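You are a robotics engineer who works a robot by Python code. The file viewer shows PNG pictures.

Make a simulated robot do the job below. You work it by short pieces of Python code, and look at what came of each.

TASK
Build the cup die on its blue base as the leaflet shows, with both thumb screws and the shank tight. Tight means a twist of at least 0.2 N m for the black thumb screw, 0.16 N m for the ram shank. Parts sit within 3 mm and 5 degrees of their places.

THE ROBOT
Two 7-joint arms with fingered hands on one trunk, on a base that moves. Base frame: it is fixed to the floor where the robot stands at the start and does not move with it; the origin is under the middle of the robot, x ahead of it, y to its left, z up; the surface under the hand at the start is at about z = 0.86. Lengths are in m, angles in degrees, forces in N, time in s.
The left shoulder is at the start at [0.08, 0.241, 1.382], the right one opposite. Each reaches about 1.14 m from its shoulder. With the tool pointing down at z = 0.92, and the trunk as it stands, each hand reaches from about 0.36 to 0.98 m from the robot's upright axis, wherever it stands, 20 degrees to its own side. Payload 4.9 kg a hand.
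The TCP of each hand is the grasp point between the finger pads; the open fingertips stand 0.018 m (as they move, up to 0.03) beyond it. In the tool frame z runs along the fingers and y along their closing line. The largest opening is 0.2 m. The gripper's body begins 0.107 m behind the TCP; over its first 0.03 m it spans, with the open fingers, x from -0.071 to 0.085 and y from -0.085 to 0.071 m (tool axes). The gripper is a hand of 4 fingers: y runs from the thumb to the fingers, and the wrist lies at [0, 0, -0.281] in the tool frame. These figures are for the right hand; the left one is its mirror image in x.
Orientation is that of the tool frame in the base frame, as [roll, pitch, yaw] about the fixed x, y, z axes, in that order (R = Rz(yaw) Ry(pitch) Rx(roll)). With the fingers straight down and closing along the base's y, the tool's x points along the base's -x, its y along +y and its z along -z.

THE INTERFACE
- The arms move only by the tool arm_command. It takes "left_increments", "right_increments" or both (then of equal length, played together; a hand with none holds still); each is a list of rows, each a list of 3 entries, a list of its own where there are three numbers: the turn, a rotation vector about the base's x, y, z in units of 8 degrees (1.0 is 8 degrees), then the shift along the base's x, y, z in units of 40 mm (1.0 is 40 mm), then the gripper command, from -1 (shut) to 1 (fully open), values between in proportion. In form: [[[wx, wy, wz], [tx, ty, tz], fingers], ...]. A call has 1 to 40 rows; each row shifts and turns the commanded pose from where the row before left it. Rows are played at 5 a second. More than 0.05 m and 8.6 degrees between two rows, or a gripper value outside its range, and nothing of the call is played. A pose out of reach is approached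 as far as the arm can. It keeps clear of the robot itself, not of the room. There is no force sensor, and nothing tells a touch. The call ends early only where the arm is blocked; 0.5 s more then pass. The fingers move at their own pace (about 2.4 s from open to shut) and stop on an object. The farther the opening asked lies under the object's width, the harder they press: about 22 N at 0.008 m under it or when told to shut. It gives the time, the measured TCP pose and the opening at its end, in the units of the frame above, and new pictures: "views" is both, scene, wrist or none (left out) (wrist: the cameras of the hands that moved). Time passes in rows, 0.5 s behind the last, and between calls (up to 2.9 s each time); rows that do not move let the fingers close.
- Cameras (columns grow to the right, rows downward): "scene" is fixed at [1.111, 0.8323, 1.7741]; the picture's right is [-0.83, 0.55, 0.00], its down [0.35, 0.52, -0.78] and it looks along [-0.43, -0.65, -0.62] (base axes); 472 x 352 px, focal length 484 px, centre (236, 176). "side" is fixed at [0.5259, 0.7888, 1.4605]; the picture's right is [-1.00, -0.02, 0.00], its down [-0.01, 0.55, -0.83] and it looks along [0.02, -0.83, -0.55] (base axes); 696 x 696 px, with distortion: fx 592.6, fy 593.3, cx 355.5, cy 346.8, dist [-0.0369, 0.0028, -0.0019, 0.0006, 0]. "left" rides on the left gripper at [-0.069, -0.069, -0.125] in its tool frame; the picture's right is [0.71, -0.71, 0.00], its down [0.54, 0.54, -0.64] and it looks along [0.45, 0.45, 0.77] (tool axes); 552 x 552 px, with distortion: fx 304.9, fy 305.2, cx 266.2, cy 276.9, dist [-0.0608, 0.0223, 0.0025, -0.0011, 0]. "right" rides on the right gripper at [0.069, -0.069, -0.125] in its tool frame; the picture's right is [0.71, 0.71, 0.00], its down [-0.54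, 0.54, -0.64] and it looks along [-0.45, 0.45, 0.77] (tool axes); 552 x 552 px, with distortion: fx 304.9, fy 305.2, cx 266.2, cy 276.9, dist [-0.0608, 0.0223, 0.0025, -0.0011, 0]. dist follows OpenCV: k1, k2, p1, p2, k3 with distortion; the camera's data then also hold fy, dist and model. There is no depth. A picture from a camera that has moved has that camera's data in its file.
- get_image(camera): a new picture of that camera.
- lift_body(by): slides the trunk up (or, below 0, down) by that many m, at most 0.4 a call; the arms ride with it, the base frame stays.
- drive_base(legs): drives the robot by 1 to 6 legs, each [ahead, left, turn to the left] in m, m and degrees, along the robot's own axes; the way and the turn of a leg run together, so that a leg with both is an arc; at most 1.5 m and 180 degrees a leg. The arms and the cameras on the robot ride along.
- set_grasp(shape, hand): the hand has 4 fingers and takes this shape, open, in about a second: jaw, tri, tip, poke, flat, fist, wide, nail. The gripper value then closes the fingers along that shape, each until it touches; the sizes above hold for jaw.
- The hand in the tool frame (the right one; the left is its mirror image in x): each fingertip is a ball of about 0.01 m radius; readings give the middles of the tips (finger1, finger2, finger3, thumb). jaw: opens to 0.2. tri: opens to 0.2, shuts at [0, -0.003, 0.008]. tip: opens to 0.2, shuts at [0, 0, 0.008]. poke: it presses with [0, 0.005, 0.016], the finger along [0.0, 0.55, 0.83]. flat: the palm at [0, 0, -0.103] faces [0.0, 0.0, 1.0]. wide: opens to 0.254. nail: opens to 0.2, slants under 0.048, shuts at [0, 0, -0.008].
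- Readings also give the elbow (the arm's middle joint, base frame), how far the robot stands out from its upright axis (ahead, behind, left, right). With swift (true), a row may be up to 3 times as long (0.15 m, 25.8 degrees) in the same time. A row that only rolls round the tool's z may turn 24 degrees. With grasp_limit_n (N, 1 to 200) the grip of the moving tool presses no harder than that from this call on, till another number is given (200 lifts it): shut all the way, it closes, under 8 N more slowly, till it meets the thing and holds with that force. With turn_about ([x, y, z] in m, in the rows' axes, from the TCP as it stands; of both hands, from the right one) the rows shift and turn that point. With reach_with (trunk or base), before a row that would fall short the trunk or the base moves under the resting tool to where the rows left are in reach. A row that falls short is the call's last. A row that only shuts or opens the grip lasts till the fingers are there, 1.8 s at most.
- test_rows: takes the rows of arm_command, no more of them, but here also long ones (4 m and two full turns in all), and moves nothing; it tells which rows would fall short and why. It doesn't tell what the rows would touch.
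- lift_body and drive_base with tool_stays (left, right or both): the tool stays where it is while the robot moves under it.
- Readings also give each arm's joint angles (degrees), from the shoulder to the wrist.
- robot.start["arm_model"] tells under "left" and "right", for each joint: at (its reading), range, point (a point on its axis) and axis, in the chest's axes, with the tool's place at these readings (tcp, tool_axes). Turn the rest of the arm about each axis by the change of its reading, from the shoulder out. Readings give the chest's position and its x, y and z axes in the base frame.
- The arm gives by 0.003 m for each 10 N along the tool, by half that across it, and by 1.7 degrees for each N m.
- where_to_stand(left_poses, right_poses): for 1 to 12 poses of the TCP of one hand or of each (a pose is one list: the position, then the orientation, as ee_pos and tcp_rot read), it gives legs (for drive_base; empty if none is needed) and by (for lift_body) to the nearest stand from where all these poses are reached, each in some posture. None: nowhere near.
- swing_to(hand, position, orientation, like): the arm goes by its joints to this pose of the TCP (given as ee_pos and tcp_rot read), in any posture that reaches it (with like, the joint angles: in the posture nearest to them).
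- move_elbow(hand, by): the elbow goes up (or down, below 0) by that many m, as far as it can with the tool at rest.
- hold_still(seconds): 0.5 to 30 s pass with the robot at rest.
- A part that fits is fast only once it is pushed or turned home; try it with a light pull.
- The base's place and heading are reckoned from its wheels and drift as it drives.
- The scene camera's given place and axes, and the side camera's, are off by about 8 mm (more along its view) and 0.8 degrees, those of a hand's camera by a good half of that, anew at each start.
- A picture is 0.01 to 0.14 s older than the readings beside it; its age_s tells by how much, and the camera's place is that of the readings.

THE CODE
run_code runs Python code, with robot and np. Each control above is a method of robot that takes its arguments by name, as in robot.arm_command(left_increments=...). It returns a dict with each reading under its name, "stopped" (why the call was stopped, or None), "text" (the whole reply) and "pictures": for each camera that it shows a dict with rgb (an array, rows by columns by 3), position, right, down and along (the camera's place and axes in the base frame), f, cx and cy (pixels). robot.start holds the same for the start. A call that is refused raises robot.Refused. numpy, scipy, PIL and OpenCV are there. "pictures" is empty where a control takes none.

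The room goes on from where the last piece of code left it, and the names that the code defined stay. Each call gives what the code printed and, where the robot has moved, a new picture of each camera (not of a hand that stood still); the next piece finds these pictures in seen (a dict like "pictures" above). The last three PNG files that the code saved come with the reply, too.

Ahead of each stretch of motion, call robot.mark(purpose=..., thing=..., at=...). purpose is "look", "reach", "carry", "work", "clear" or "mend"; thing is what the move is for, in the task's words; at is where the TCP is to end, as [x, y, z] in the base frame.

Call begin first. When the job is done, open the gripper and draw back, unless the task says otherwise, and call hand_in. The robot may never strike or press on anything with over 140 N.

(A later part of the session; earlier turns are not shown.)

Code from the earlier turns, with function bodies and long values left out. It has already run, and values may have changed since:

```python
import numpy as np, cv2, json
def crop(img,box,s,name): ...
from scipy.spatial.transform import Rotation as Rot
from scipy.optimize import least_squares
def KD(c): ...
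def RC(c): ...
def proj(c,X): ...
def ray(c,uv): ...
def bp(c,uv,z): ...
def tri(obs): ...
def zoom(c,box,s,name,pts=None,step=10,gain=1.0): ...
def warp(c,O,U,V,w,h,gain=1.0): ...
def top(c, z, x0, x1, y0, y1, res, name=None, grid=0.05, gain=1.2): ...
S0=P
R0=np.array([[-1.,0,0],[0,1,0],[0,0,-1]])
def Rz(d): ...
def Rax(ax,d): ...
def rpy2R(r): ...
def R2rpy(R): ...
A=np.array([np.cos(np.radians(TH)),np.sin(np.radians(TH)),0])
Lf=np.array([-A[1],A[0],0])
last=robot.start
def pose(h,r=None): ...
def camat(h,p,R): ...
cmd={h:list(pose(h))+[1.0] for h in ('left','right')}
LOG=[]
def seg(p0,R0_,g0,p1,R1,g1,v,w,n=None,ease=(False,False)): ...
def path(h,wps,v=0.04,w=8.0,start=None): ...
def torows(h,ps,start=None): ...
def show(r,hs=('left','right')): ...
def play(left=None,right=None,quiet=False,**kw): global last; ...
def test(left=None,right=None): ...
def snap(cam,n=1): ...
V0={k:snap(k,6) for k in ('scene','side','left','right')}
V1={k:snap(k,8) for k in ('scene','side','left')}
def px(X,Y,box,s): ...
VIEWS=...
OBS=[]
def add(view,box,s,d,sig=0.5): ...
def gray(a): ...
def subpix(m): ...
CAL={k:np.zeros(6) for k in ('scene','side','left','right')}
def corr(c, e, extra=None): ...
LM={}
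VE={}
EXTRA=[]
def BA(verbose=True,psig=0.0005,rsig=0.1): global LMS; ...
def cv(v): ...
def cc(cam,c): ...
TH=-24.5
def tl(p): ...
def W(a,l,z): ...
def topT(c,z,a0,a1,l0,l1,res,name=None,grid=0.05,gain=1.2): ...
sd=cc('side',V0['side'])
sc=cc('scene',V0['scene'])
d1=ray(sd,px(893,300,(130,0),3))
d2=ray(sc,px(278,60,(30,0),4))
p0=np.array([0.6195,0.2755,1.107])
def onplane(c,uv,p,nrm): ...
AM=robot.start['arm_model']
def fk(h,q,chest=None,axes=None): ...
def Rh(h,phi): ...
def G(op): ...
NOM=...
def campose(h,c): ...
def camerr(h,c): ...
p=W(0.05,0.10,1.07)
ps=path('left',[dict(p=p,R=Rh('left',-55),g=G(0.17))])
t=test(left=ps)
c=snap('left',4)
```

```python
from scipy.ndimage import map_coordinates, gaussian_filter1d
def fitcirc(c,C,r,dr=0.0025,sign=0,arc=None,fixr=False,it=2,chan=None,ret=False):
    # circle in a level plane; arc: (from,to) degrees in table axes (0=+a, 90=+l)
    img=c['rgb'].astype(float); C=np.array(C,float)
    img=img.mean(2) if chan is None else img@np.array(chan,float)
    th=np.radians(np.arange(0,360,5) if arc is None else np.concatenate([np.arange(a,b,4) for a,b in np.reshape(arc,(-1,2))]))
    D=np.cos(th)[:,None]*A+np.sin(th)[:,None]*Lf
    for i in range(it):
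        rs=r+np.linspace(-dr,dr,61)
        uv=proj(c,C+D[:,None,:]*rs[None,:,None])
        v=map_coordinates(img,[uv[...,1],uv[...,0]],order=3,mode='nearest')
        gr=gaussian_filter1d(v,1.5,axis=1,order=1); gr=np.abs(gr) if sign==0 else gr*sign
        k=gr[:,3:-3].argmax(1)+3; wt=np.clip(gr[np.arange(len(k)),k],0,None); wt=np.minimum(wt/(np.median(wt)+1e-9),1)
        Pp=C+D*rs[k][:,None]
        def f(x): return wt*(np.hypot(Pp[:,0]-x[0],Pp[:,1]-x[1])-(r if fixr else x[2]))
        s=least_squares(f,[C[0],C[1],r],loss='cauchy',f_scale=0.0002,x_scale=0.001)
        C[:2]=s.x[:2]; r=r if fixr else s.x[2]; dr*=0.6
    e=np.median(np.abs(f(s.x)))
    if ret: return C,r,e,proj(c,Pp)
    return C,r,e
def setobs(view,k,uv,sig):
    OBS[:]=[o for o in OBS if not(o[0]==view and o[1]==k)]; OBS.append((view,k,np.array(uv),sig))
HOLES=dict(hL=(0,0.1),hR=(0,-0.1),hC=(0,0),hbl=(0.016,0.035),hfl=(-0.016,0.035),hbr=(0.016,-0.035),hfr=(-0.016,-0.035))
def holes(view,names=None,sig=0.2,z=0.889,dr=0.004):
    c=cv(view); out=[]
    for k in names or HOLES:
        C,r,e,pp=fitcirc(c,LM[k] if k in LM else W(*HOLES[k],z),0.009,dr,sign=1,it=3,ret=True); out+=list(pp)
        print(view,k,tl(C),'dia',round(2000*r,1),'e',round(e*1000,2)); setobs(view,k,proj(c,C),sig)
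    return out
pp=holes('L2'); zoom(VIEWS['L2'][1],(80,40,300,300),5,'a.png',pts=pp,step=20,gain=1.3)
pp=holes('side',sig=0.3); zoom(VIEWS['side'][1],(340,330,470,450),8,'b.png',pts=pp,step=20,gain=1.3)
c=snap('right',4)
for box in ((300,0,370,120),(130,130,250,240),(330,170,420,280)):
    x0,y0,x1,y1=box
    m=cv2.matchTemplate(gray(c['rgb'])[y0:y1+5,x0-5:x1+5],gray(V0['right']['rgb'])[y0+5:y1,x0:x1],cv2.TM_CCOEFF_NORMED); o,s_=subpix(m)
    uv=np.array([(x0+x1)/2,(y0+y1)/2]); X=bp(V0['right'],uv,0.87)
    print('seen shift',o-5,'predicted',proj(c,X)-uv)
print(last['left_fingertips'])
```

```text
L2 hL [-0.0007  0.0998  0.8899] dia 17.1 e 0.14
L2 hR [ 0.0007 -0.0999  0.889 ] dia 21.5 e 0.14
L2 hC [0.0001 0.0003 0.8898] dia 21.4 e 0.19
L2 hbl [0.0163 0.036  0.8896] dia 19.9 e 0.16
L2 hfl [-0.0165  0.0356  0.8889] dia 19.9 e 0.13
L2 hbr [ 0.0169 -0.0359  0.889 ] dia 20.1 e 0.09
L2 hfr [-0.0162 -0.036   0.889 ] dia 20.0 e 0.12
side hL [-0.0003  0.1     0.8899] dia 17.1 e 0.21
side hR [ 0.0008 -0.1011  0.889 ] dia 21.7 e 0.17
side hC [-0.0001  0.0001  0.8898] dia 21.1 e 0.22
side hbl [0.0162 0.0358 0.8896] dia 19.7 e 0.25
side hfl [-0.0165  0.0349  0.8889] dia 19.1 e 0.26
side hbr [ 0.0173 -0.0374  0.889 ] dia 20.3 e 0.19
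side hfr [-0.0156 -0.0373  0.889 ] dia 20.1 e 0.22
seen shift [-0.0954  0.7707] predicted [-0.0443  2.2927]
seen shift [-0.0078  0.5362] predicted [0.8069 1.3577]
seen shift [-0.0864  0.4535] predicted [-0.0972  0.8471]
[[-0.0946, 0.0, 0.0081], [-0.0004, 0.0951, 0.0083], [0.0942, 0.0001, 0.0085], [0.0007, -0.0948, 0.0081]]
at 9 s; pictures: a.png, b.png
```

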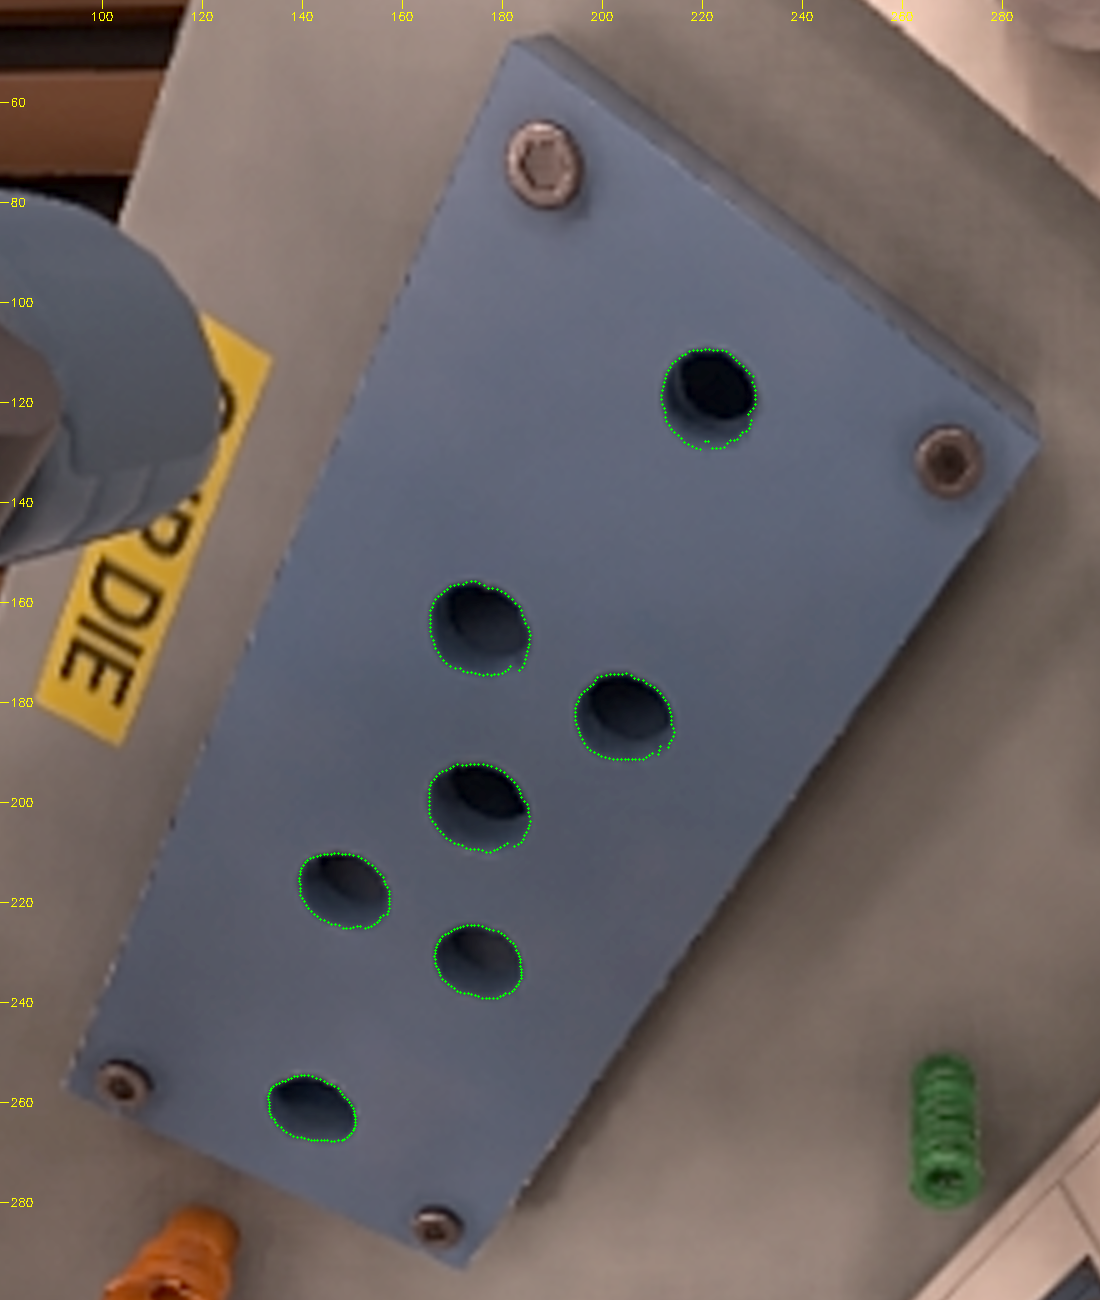

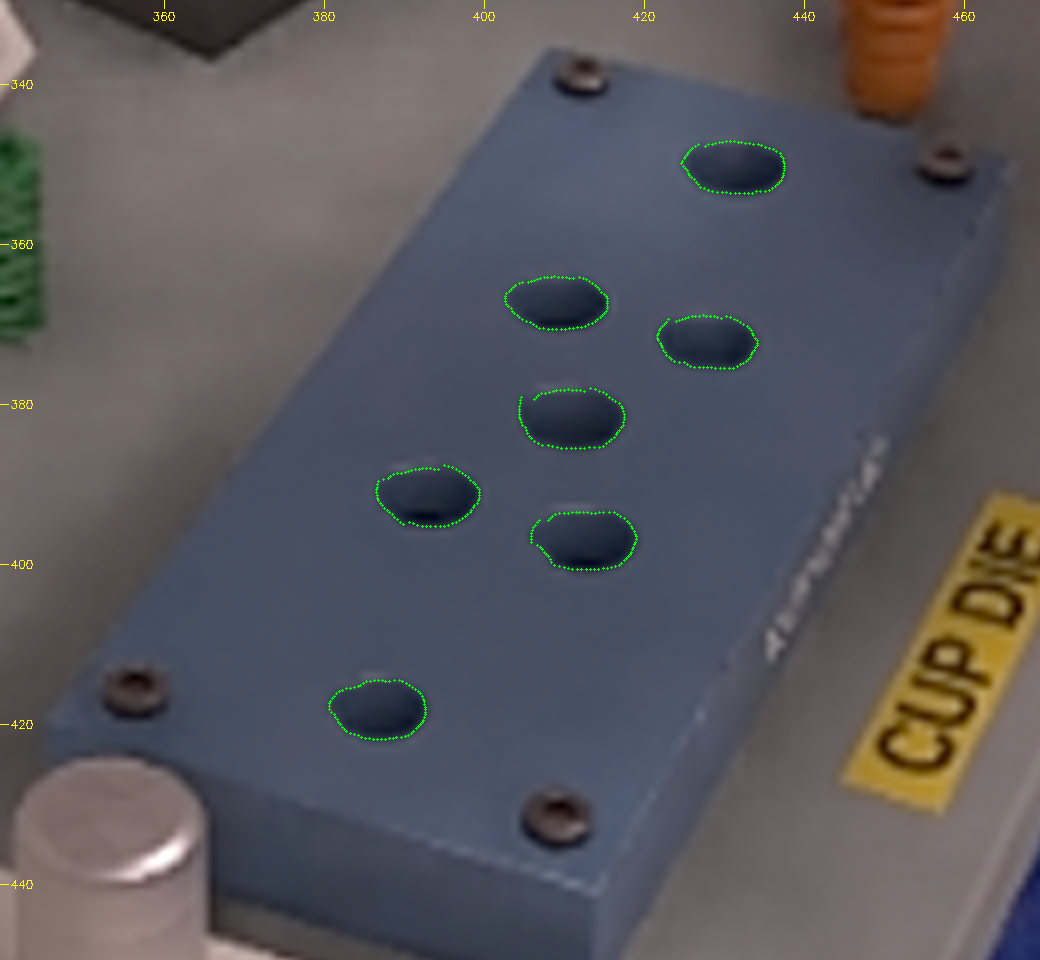

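```python
def avgpose(h,c,r=None):
    p1,R1=campose(h,c); p2,R2=pose(h,r)
    R=Rot.from_matrix([R1,R2]).mean().as_matrix()
    t=NOM[h][0]
    return 0.6*p2+0.4*(c['position']-R@t),R
def mkcam(h,c,p,R):
    c=dict(c); t,M=NOM[h]; c['position']=p+R@t; c['right'],c['down'],c['along']=M@R.T; return c
def regview(name,h,c,r=None):
    p,R=avgpose(h,c,r); VIEWS[name]=(h,mkcam(h,c,p,R)); return VIEWS[name][1]
regview('L0','left',V0['left'],robot.start); regview('R0','right',V0['right'],robot.start); regview('L1','left',V1['left'],LOG[0]); regview('L2','left',VIEWS['L2'][1],LOG[1])
def tcpof(v):
    h,c=VIEWS[v]; c=corr(c,np.zeros(6),VE.get(v)); return campose(h,c)
NL=np.array([-0.866*A[0],-0.866*A[1],0.5]); VL=np.cross(NL,-Lf)
PATCH={k:('L1',-Lf,-VL,0.022) for k in LM if k.startswith('lf')}
for k in ('s_bl','s_fl','s_br','s_fr'): PATCH[k]=('L2',-Lf,-A,0.008)
def rect(c,X,U,V,hw,res=0.0004):
    n=int(hw/res); return gray(warp(c,X-U*n*res-V*n*res,U*res,V*res,2*n+1,2*n+1))
def autoobs(view,keys=None,thr=0.88,sr=0.006,verbose=True):
    c=cv(view); got=[]
    for k in keys or PATCH:
        ref,U,V,hw=PATCH[k]
        if ref==view: continue
        uvr=[o[2] for o in OBS if o[0]==ref and o[1]==k][0]; cr=cv(ref); nrm=np.cross(U,V)
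        X=onplane(cr,uvr,LM[k],nrm); uv=proj(c,X)
        if not(8<uv[0]<c['rgb'].shape[1]-8 and 8<uv[1]<c['rgb'].shape[0]-8): continue
        res=0.0004; t=rect(cr,X,U,V,hw,res); g=rect(c,X,U,V,hw+sr,res)
        m=cv2.matchTemplate(g,cv2.GaussianBlur(t,(0,0),1),cv2.TM_CCOEFF_NORMED); o,s_=subpix(m); o=(o-(m.shape[0]-1)/2)*res
        if s_>thr:
            setobs(view,k,proj(c,X+o[0]*U+o[1]*V),0.25 if k.startswith('l') else 0.5); got.append((k,round(float(s_),2),np.round(o*1000,1).tolist()))
    if verbose: print(view,got)
add('L2',(80,40),5,dict(s_fl=(543,165),s_bl=(947,460),s_fr=(122,1085),s_br=(437,1228),S2=(945,1180)))
add('L2',(0,0),2.6,dict(S1=(832,450),t_br=(914,319),shank=(951,220)))
EXTRA[:]=[lambda C,E,X:np.array([X[k][2]-X['hC'][2] for k in HOLES if k in X and k!='hC'])/0.0001,
 lambda C,E,X:np.array([X[k][2]-X['s_bl'][2] for k in ('s_br','s_fl','s_fr')]+[X['k1'][2]-X['k2'][2],X['d1'][2]-X['d2'][2],X['thin'][2]-X['thick'][2]]+[X[k][2]-X['t_fl'][2] for k in ('t_fr','t_bl')])/0.0003]
autoobs('L2',[k for k in PATCH if k.startswith('lf')],thr=0.85)
# label on the table
lab=W(-0.087,0.005,0.859)
BA(psig=0.0005,rsig=0.1)
for k in LM: print(k,tl(LM[k]),np.round(LMS[k]*1000,1))
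```

```text
L2 [('lf12', 0.97, [-2.4, 0.4]), ('lf14', 0.96, [-2.3, 0.5]), ('lf22', 0.97, [-2.4, 1.0]), ('lf23', 0.98, [-1.8, 1.0])]
scene [ 3.1 -4.6 12.8] [0.09 0.85 0.33] sd [3.5 3.1 6.2] [0.14 0.17 0.17]
side [ 4.   0.9 -4.5] [0.27 0.03 0.33] sd [2.4 2.5 4.3] [0.13 0.17 0.14]
left [1.8 2.5 0.8] [-0.06  0.21  0.1 ] sd [0.9 1.4 1.4] [0.16 0.16 0.14]
right [-1.2 -0.3 -6.1] [-0.45  0.2   0.1 ] sd [2.1 1.8 2.8] [0.16 0.2  0.2 ]
side rms 0.15 VE   []
scene rms 0.24 VE   []
L0 rms 0.15 VE [ 0.2  0.  -0. ] [ 0.01 -0.    0.03] []
R0 rms 0.12 VE [-0. -0.  0.] [ 0.04 -0.02  0.  ] []
L1 rms 0.12 VE [-0.   0.3  0. ] [0.01 0.02 0.07] []
L2 rms 0.1 VE [-0.1 -0.3 -0. ] [-0.03  0.01 -0.08] []
s_bl [0.0419 0.1157 0.8938] [0.7 0.7 2.3]
s_fl [-0.0417  0.1156  0.8938] [1.  0.7 2.3]
s_br [ 0.0424 -0.117   0.8938] [1.4 2.  2.3]
s_fr [-0.0413 -0.1176  0.8938] [1.7 1.7 2.3]
hL [-0.      0.0987  0.891 ] [0.9 0.7 2.4]
hC [ 0.0003 -0.0012  0.891 ] [1.1 1.2 2.4]
hbl [0.0167 0.0347 0.891 ] [1.  1.  2.4]
hfl [-0.0162  0.0347  0.891 ] [1.1 1.  2.4]
tb [0.0923 0.3147 0.8909] [0.8 0.9 2.4]
tf [-0.0529  0.1728  0.8904] [1.1 0.9 2.5]
t_fl [-0.0602  0.3213  0.8898] [1.  1.3 2.4]
t_fr [-0.0599  0.1663  0.8897] [1.1 0.9 2.4]
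t_bl [0.0984 0.3211 0.8898] [0.8 0.9 2.4]
k1 [0.0195 0.2936 0.9053] [0.8 0.9 2.3]
k2 [0.0196 0.244  0.9053] [0.7 0.8 2.3]
d1 [-0.0353  0.2933  0.9033] [0.9 1.1 2.4]
d2 [-0.035   0.2441  0.9033] [0.9 0.9 2.4]
punch [0.0091 0.1946 0.9378] [0.8 0.7 2.3]
thin [0.0739 0.294  0.9961] [0.7 0.8 2. ]
thick [0.0737 0.2438 0.9961] [0.6 0.6 2. ]
shank [0.074  0.1931 0.9358] [0.6 0.5 2.2]
S1 [0.1029 0.1155 0.9041] [0.6 0.7 2.3]
S2 [ 0.1375 -0.0193  0.9044] [0.9 1.4 2.3]
b_br [ 0.0544 -0.129   0.8917] [1.4 1.9 2.4]
b_fr [-0.0537 -0.1294  0.8905] [1.8 1.8 2.5]
b_bl [0.0538 0.1286 0.8908] [0.7 0.7 2.4]
b_fl [-0.0539  0.1288  0.8929] [1.2 0.9 2.5]
t_br [0.0994 0.1665 0.8907] [0.6 0.6 2.5]
corner [-0.1094  0.3469  0.8604] [1.5 1.6 3. ]
lf00 [0.283  0.2581 1.0575] [1.5 1.  1.9]
lf01 [0.2834 0.178  1.0574] [1.3 1.  1.9]
lf02 [0.2835 0.0981 1.0569] [1.3 1.2 1.9]
lf03 [0.2843 0.018  1.057 ] [1.2 1.5 1.9]
lf04 [ 0.2844 -0.0621  1.0566] [1.2 1.9 1.9]
lf10 [0.2399 0.2579 0.9825] [1.3 0.8 2. ]
lf11 [0.24   0.1778 0.9822] [1.1 0.9 2. ]
lf12 [0.2405 0.0979 0.982 ] [1.  1.1 2. ]
lf13 [0.2407 0.0176 0.9814] [1.  1.4 2. ]
lf14 [ 0.2409 -0.0624  0.9812] [1.  1.8 1.9]
lf21 [0.1968 0.1776 0.9069] [1.  0.8 2.3]
lf22 [0.1971 0.0976 0.9066] [0.9 1.  2.2]
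lf23 [0.1973 0.0173 0.9062] [0.9 1.3 2.2]
hR [ 0.0006 -0.101   0.891 ] [1.5 1.7 2.4]
hbr [ 0.017  -0.0371  0.891 ] [1.2 1.4 2.4]
hfr [-0.0161 -0.0371  0.891 ] [1.3 1.4 2.4]
at 9 s; pictures: none, as the robot has not moved
```

```python
def sync(h,v):
    p,R=tcpof(v); cmd[h][0]=p; cmd[h][1]=R
NV=[3]
def look(h,n=3,name=None):
    name=name or '%s%d'%(h[0].upper(),NV[0]); NV[0]+=1
    c=snap(h,n); regview(name,h,c)
    p,R=tcpof(name); print(name,'err mm',np.round((p-cmd[h][0])*1000,1),'rot',np.round(np.degrees(Rot.from_matrix(R@cmd[h][1].T).as_rotvec()),2),'cam-tcp',np.round((campose(h,c)[0]-pose(h)[0])*1000,1))
    return name
sync('left','L2')
pu=LM['punch'].copy()
ps=path('left',[dict(p=[pu[0],pu[1],1.03],R=Rh('left',-55),g=G(0.06),n=7)])
r=play(left=ps)
v=look('left'); print(last['left_fingertips'])
zoom(VIEWS[v][1],(0,0,552,400),2.6,'a.png',pts=[proj(cv(v),LM[k]) for k in LM],step=20,gain=1.2)
```

```text
t 11.1 stopped None
left pos [0.5379 0.2018 1.0309] err mm [2.  1.1 0.9] rot err [-0.2  0.1 -0.2] open 0.0617 q [52.0, 100.4, -106.2, 127.0, 88.6, -70.8, -51.0]
L3 err mm [2.  1.2 1.2] rot [-0.16  0.11 -0.22] cam-tcp [-0.1  0.2  0.6]
[[-0.0319, 0.0003, 0.0052], [0.0008, 0.0318, 0.0046], [0.0328, -0.0003, 0.0046], [0.0003, -0.0372, 0.0064]]
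at 11 s; pictures: scene, left, side, a.png
```

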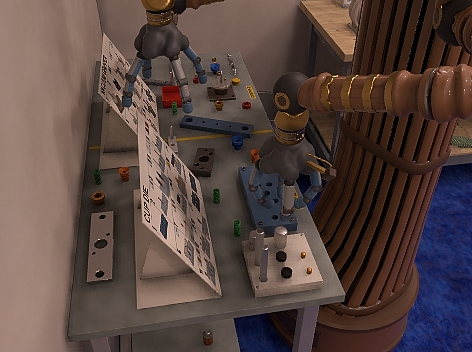

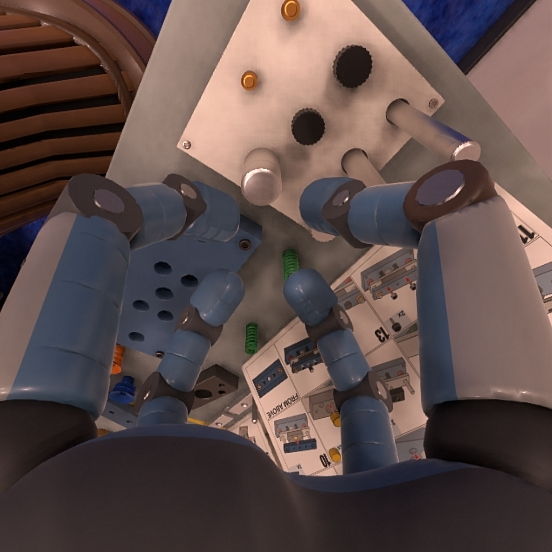

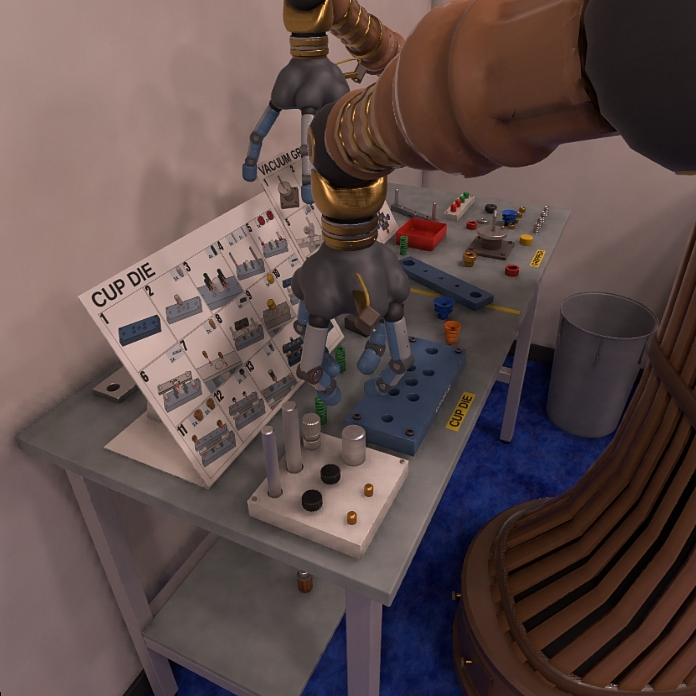

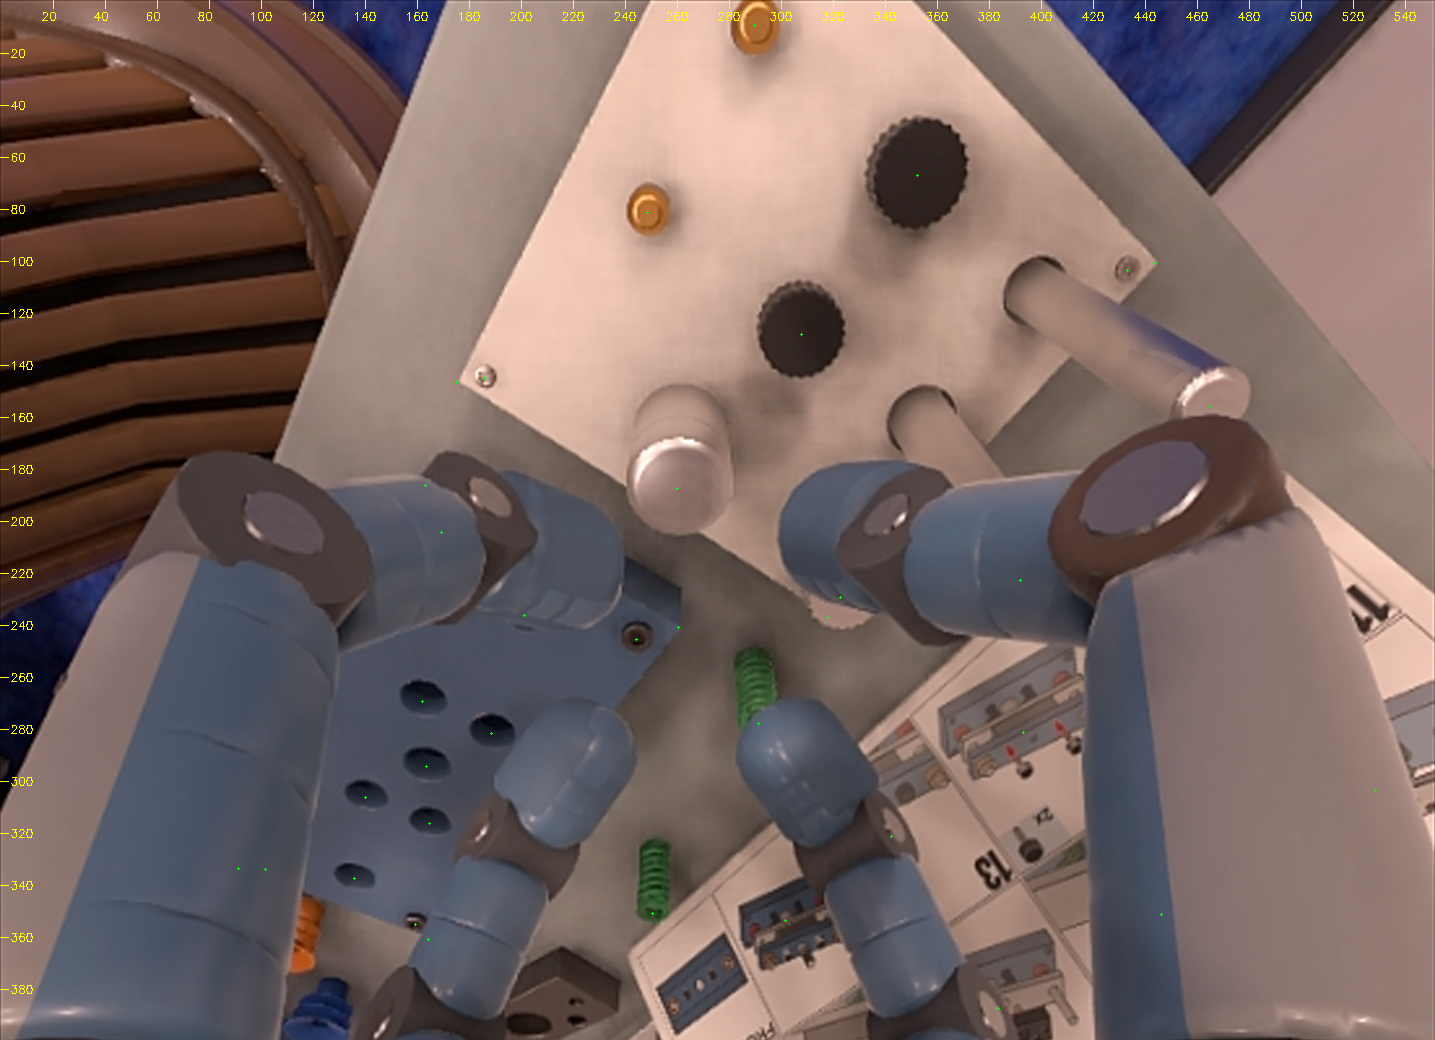

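```python
r=robot.get_image(camera='left'); print(r.keys()); print(r['text'])
```

```text
dict_keys(['stopped', 'text', 'taken', 'pictures'])
taken
at 11 s; pictures: none, as the robot has not moved
```

```python
def rest(s=0.5,hs=('left',)):
    global last
    last=robot.hold_still(seconds=s); LOG.append(last)
    for h in hs: print(h,'err',np.round((pose(h)[0]-cmd[h][0])*1000,1),last[h+'_opening'],last[h+'_fingertips'])
rest()
add('L3',(0,0),2.6,dict(d1=(756,22),d2=(648,209),k1=(920,171),k2=(803,331),tb=(1127,268),tf=(485,376),t_fr=(458,380),t_bl=(1158,263),punch=(680,486)))
pp=holes('L3',['hL'][:0]+['hC','hbl','hfl','hbr','hfr','hR'],dr=0.003)
autoobs('L3')
BA()
for k in ('punch','hC','hL','hR','thin','thick','shank','k1','k2','d1','d2','S1','S2'): print(k,tl(LM[k]),np.round(LMS[k]*1000,1))
c=snap('left',2)
zoom(c,(150,130,380,360),5,'a.png',step=20,gain=1.2,pts=[proj(cv('L3'),tcpof('L3')[0]+tcpof('L3')[1]@np.array(t)) for t in last['left_fingertips']])
```

```text
left err [2.  1.  0.9] 0.0598 [[-0.0393, 0.0006, 0.0083], [0.0, 0.039, 0.0074], [0.0384, 0.0009, 0.0083], [-0.0005, -0.0397, 0.0076]]
L3 hC [-0.0002  0.0006  0.891 ] dia 21.2 e 0.22
L3 hbl [0.0163 0.0361 0.891 ] dia 19.9 e 0.18
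L3 hfl [-0.0165  0.0361  0.891 ] dia 19.7 e 0.17
L3 hbr [ 0.0163 -0.0354  0.891 ] dia 19.9 e 0.25
L3 hfr [-0.0163 -0.0354  0.891 ] dia 19.9 e 0.21
L3 hR [ 0.     -0.0991  0.891 ] dia 21.3 e 0.22
L3 [('lf14', 0.98, [-0.9, 1.1]), ('lf21', 0.91, [-0.9, 0.8]), ('lf23', 0.97, [-0.9, 1.1]), ('s_br', 0.89, [-1.1, 0.8])]
scene [ 2.3 -4.6 10. ] [0.09 0.88 0.34] sd [3.3 3.1 4.9] [0.14 0.16 0.15]
side [ 3.3  0.5 -6.6] [0.23 0.08 0.33] sd [2.1 2.3 3.3] [0.12 0.15 0.13]
left [1.3 2.6 0.2] [-0.1   0.22  0.12] sd [0.7 1.3 1.3] [0.12 0.14 0.12]
right [-1.6 -0.7 -7.4] [-0.45  0.17  0.12] sd [2.  1.7 2.4] [0.16 0.2  0.19]
side rms 0.17 VE   []
scene rms 0.23 VE   []
L0 rms 0.18 VE [ 0.2  0.  -0. ] [ 0.   -0.01  0.01] []
R0 rms 0.12 VE [-0.  -0.1  0. ] [ 0.04 -0.02  0.  ] []
L1 rms 0.12 VE [-0.   0.4 -0. ] [0.03 0.03 0.08] []
L2 rms 0.12 VE [ 0.  -0.2 -0.1] [-0.    0.01 -0.1 ] []
L3 rms 0.11 VE [-0.1 -0.1  0.2] [-0.05 -0.    0.03] []
punch [0.0092 0.1949 0.9379] [0.6 0.6 2.1]
hC [-0.0001 -0.0015  0.8906] [0.9 1.1 2.1]
hL [-0.0004  0.0986  0.8906] [0.7 0.7 2.1]
hR [ 0.0001 -0.1017  0.8906] [1.2 1.5 2.1]
thin [0.074  0.2944 0.996 ] [0.6 0.6 1.9]
thick [0.0739 0.2441 0.996 ] [0.6 0.5 1.9]
shank [0.074  0.1932 0.9354] [0.5 0.5 2.1]
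k1 [0.0193 0.2943 0.9051] [0.6 0.7 2.1]
k2 [0.0196 0.2444 0.9051] [0.6 0.6 2.1]
d1 [-0.0355  0.2937  0.9029] [0.7 0.8 2.1]
d2 [-0.0354  0.2444  0.9029] [0.7 0.7 2.1]
S1 [0.103  0.1153 0.9036] [0.6 0.7 2.1]
S2 [ 0.1375 -0.0199  0.9039] [0.9 1.3 2.1]
at 12 s; pictures: scene, side, a.png
```

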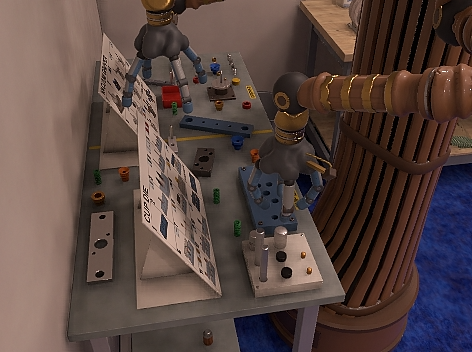

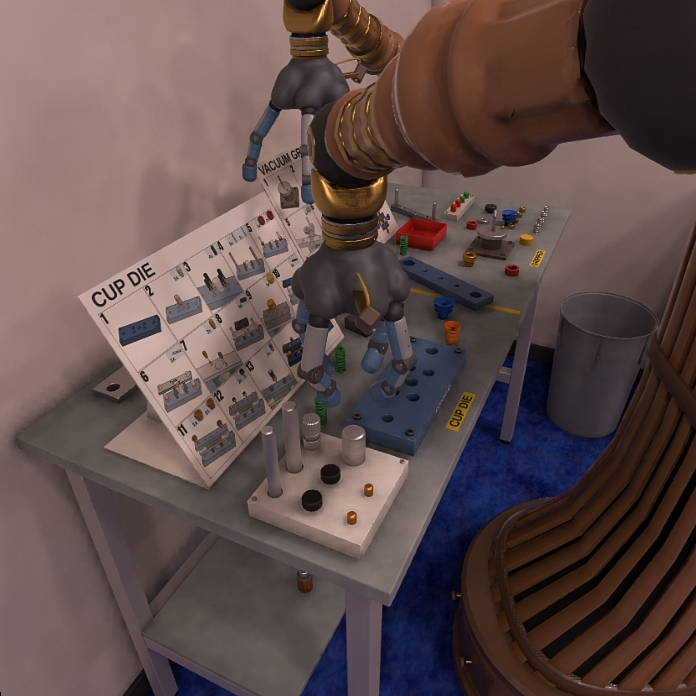

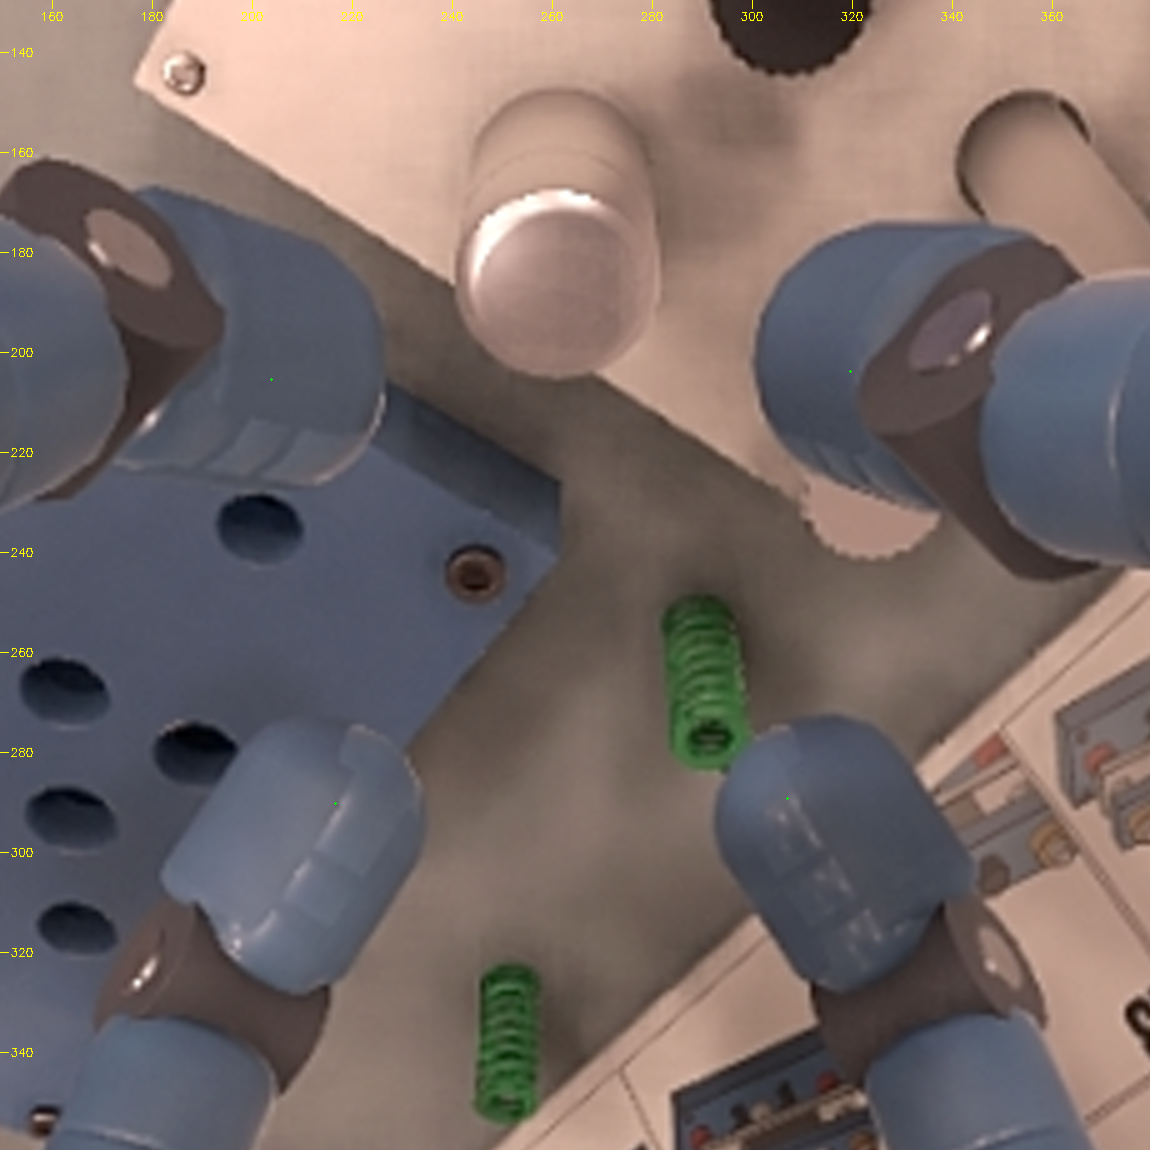

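```python
def toolcam(h,c=None):
    return corr(mkcam(h,c or S0[h],np.zeros(3),np.eye(3)),CAL[h])
tc=toolcam('left',c)
zoom(c,(0,130,552,460),2.6,'a.png',step=20,gain=1.3)
for nm,(X,Y),nrm,off in (('f1 j3',(130,248),[0,1,0],-0.012),('th j3',(952,330),[1,0,0],-0.012),('f2 j3',(146,970),[1,0,0],-0.012),('f3 j3',(1002,955),[0,1,0],-0.012)):
    nrm=np.array(nrm,float); print(nm,onplane(tc,px(X,Y,(150,130),5),nrm*off,nrm))
tc2=toolcam('left',VIEWS['L2'][1])
for nm,(X,Y),nrm,off in (('f1 j3',(160,263),[0,1,0],-0.012),('th j3',(1168,297),[1,0,0],-0.012)):
    nrm=np.array(nrm,float); print('open .17',nm,onplane(tc,px(X,Y,(0,0),2.6),nrm*off,nrm))
```

```text
f1 j3 [-0.0584 -0.012  -0.014 ]
th j3 [-0.012  -0.0534 -0.0213]
f2 j3 [-0.012   0.0511 -0.0187]
f3 j3 [ 0.0566 -0.012  -0.0134]
open .17 f1 j3 [-0.0992 -0.012  -0.0213]
open .17 th j3 [-0.012  -0.0948 -0.0244]
at 12 s; pictures: a.png
```

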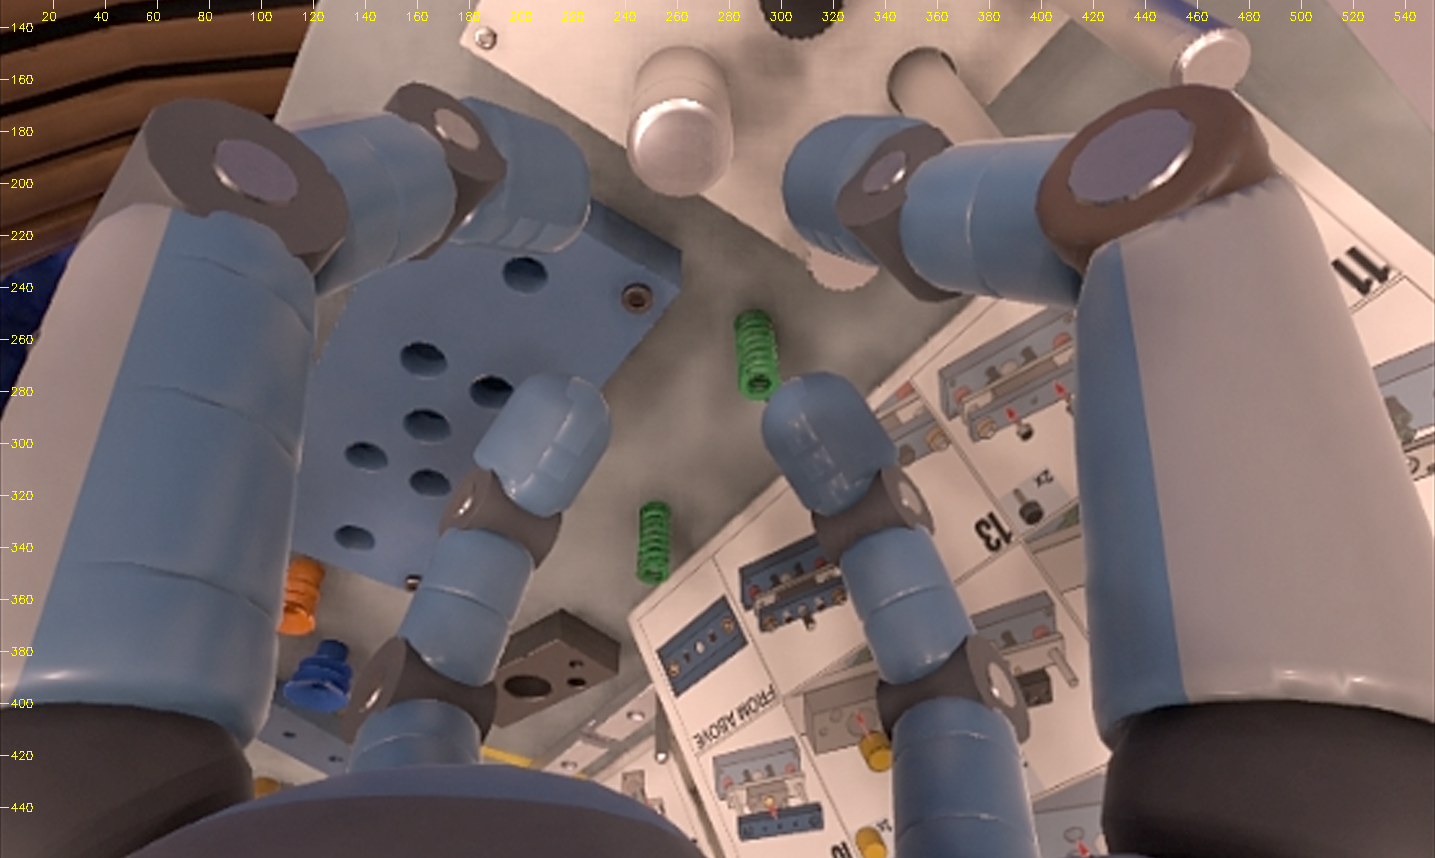

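```python
for nm,(X,Y),nrm,off in (('f1 j2',(257,170),[0,1,0],-0.0125),('th j2',(1131,157),[1,0,0],-0.014),('f2 j2',(372,692),[1,0,0],-0.0125),('f3 j2',(1003,688),[0,1,0],-0.0125)):
    nrm=np.array(nrm,float); print(nm,onplane(tc,px(X,Y,(0,130),2.6),nrm*off,nrm))
def finger(op):
    rt=op/2+0.01; k=np.clip((0.2-op)/0.14,0,1); ang=np.radians(33*k)
    tip=np.array([rt,0.008]); j3=tip+0.028*np.array([np.sin(ang),-np.cos(ang)]); b=np.array([0.058,-0.112])
    d=np.linalg.norm(j3-b); l1,l2=0.067,0.040
    x=min((l1*l1-l2*l2+d*d)/(2*d),l1); y=np.sqrt(max(l1*l1-x*x,0)); u=(j3-b)/d
    j2=b+x*u+y*np.array([u[1],-u[0]])
    return b,j2,j3,tip
for op in (0.2,0.06,0.016): print(op,finger(op))
def handspheres(h,op,dirs=((1,0),(0,1),(-1,0),(0,-1))):
    S=[]
    b,j2,j3,tip=finger(op)
    for dx,dy in dirs:
        for p0_,p1_,r0,r1 in ((b,j2,0.014,0.013),(j2,j3,0.013,0.012),(j3,tip,0.012,0.0105)):
            for t in np.linspace(0,1,8):
                q=p0_+(p1_-p0_)*t; S.append([q[0]*dx,q[0]*dy,q[1],r0+(r1-r0)*t])
    for dx,dy in ((1,0),(0,1),(-1,0),(0,-1)): S.append([0.045*dx,0.045*dy,-0.125,0.026])
    for a_ in (45,135,225,315): S.append([0.032*np.cos(np.radians(a_)),0.032*np.sin(np.radians(a_)),-0.13,0.028])
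    S+=[[0,0,-0.15,0.045],[0,0,-0.19,0.033],[0,0,-0.22,0.035],[0,0,-0.25,0.036],[0,0,-0.281,0.043]]
    sx=-1 if h=='left' else 1
    S+=[[0.071*sx,-0.071,-0.13,0.02],[0.071*sx,-0.071,-0.15,0.012]]
    return np.array(S)
# obstacles in table axes: cylinders (a,l,r,z0,z1) and boxes (a,l,half a,half l,turn,z0,z1)
ZT=0.8605; ZB=0.8906
CY=dict(thin=(0.074,0.2944,0.007,ZT,0.996),thick=(0.0739,0.2441,0.009,ZT,0.996),shank=(0.074,0.1932,0.012,ZT,0.9354),k1=(0.0193,0.2943,0.0125,ZT,0.905),k2=(0.0196,0.2444,0.0125,ZT,0.905),
 d1=(-0.0355,0.2937,0.005,ZT,0.903),d2=(-0.0354,0.2444,0.005,ZT,0.903),punch=(0.0092,0.1949,0.015,ZT,0.938),S1=(0.103,0.1153,0.008,ZT,0.904),S2=(0.1375,-0.02,0.008,ZT,0.904),
 S3=(0.467,-0.163,0.008,ZT,0.904),S4=(0.213,-0.51,0.008,ZT,0.904),B1=(0.46,-0.075,0.018,ZT,0.893),B2=(0.05,-0.515,0.018,ZT,0.893),C1=(-0.048,-0.51,0.017,ZT,0.88),C2=(0.11,-0.735,0.017,ZT,0.88),pad=(-0.04,-0.695,0.017,ZT,0.88),
 or1=(0.385,-0.165,0.017,ZT,0.903),or2=(-0.012,-0.18,0.017,ZT,0.903),bl1=(0.03,-0.262,0.023,ZT,0.903),pin1=(0.24,-0.165,0.005,ZT,0.93),pin2=(0.24,-0.335,0.005,ZT,0.93))
BX=dict(tray=(0.0195,0.244,0.08,0.078,0,ZT,0.89),base=(0,-0.0015,0.054,0.13,0,ZT,ZB),table=(0.2,-0.32,0.31,0.67,0,0.83,ZT),bin=(0.205,-0.61,0.045,0.06,0,ZT,0.905),wall=(0.72,-0.3,0.2,2,0,0,2.5),
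 strip=(0.452,0.10,0.03,0.12,0,ZT,0.87),die=(0.15,-0.2,0.03,0.06,-14,ZT,0.885),topp=(0.08,-0.395,0.12,0.03,-26,ZT,0.878))
def leafd(Pt,l0,l1,a0,a1):
    u=np.array([a1-a0,1.122-ZT]); Ln=np.linalg.norm(u); u/=Ln
    s=(Pt[:,0]-a0)*u[0]+(Pt[:,2]-ZT)*u[1]; t=(Pt[:,0]-a0)*u[1]-(Pt[:,2]-ZT)*u[0]
    return np.sqrt(t**2+np.maximum(np.maximum(-s,s-Ln),0)**2+np.maximum(np.maximum(l0-Pt[:,1],Pt[:,1]-l1),0)**2)-0.002
def clear_pts(Pw,rad,skip=(),n=4):
    Q=Pw-np.array([0.4469,0.0274,0]); Pt=np.stack([Q@A,Q@Lf,Q[:,2]],1); out={}
    for k,(a,l,r,z0,z1) in CY.items():
        dr=np.hypot(Pt[:,0]-a,Pt[:,1]-l)-r; dz=np.maximum(z0-Pt[:,2],Pt[:,2]-z1)
        out[k]=np.min(np.hypot(np.maximum(dr,0),np.maximum(dz,0))+np.minimum(np.maximum(dr,dz),0)-rad)
    for k,(a,l,ha,hl,t,z0,z1) in BX.items():
        c_,s_=np.cos(np.radians(t)),np.sin(np.radians(t)); x=(Pt[:,0]-a)*c_+(Pt[:,1]-l)*s_; y=-(Pt[:,0]-a)*s_+(Pt[:,1]-l)*c_
        d=np.stack([np.abs(x)-ha,np.abs(y)-hl,np.maximum(z0-Pt[:,2],Pt[:,2]-z1)],1)
        out[k]=np.min(np.linalg.norm(np.maximum(d,0),axis=1)+np.minimum(d.max(1),0)-rad)
    out['leaf1']=np.min(leafd(Pt,-0.11,0.308,0.172,0.325)-rad); out['leaf2']=np.min(leafd(Pt,-0.645,-0.222,0.278,0.43)-rad)
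    return sorted([(round(float(v)*1000,1),k) for k,v in out.items() if k not in skip])[:n]
def clear(h,p,R,op,skip=(),n=4,**kw):
    S=handspheres(h,op,**kw); return clear_pts(S[:,:3]@R.T+p,S[:,3],skip,n)
def clearpath(h,ps,skip=(),held=None,n=5):
    Pw=[];rad=[]
    prev=cmd[h]
    for p,R,g in ps:
        S=handspheres(h,max((g+1)*0.1,0.014))
        if held is not None: S=np.vstack([S,held])
        for t in (0.5,1): Pw.append(S[:,:3]@R.T+prev[0]*(1-t)+p*t); rad.append(S[:,3])
        prev=(p,R,g)
    return clear_pts(np.vstack(Pw),np.concatenate(rad),skip,n)
for phi in (-55,-62,-68,-75,-82):
    print(phi,[clear('left',np.array([*LM['punch'][:2],0.929]),Rh('left',phi),op,['punch']) for op in (0.05,0.03)])
```

```text
f1 j2 [-0.0734 -0.0125 -0.0511]
th j2 [-0.014  -0.0764 -0.0552]
f2 j2 [-0.0125  0.0673 -0.0538]
f3 j2 [ 0.0722 -0.0125 -0.0517]
0.2 (array([ 0.058, -0.112]), array([ 0.0978, -0.0581]), array([ 0.11, -0.02]), array([0.11 , 0.008]))
0.06 (array([ 0.058, -0.112]), array([ 0.0783, -0.0482]), array([ 0.0552, -0.0155]), array([0.04 , 0.008]))
0.016 (array([ 0.058, -0.112]), array([ 0.0602, -0.045 ]), array([ 0.0332, -0.0155]), array([0.018, 0.008]))
-55 [[(-3.0, 'shank'), (5.8, 'k2'), (20.5, 'tray'), (33.0, 'd2')], [(4.4, 'shank'), (10.2, 'k2'), (20.5, 'tray'), (33.0, 'thick')]]
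-62 [[(0.2, 'shank'), (5.9, 'k2'), (20.5, 'tray'), (25.4, 'thick')], [(6.5, 'shank'), (10.3, 'k2'), (20.5, 'tray'), (25.2, 'thick')]]
-68 [[(4.0, 'shank'), (6.3, 'k2'), (18.0, 'thick'), (20.5, 'tray')], [(9.1, 'shank'), (10.7, 'k2'), (18.5, 'thick'), (20.5, 'tray')]]
-75 [[(7.4, 'k2'), (9.2, 'shank'), (9.4, 'thick'), (20.5, 'tray')], [(10.5, 'thick'), (11.7, 'k2'), (12.8, 'shank'), (20.5, 'tray')]]
-82 [[(0.3, 'thick'), (9.2, 'k2'), (14.7, 'shank'), (20.5, 'tray')], [(2.9, 'thick'), (13.1, 'k2'), (17.1, 'shank'), (20.5, 'tray')]]
at 12 s; pictures: none, as the robot has not moved
```

```python
sync('left','L3')
pu=LM['punch'].copy(); Rg=Rh('left',-74)
ps=path('left',[dict(p=[pu[0],pu[1],0.985],R=Rg,g=G(0.05),n=3),dict(p=[pu[0],pu[1],0.929],v=0.025)])
print(clearpath('left',ps,['punch']))
ps+=[(ps[-1][0],Rg,-1.0)]*2
r=play(left=ps); print(last['left_fingertips'])
v=look('left')
zoom(VIEWS[v][1],(0,0,552,400),2.6,'a.png',pts=[proj(cv(v),LM[k]) for k in LM],step=20,gain=1.2)
```

```text
[(7.2, 'k2'), (8.4, 'shank'), (10.6, 'thick'), (20.5, 'tray'), (24.5, 'thin')]
t 15.3 stopped None
left pos [0.5355 0.2002 0.9297] err mm [-0.6 -0.7  0.7] rot err [-0.1  0.4  0.1] open 0.0241 q [49.2, 92.5, -116.4, 122.8, 77.2, -66.6, -67.6]
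[[-0.021, 0.0002, 0.0083], [0.0004, 0.0244, 0.0076], [0.0234, 0.002, 0.0079], [0.0003, -0.0209, 0.0079]]
L4 err mm [-0.6 -0.3  0.4] rot [-0.09  0.38  0.14] cam-tcp [ 0.2  1.  -0.7]
at 15 s; pictures: scene, left, side, a.png
```

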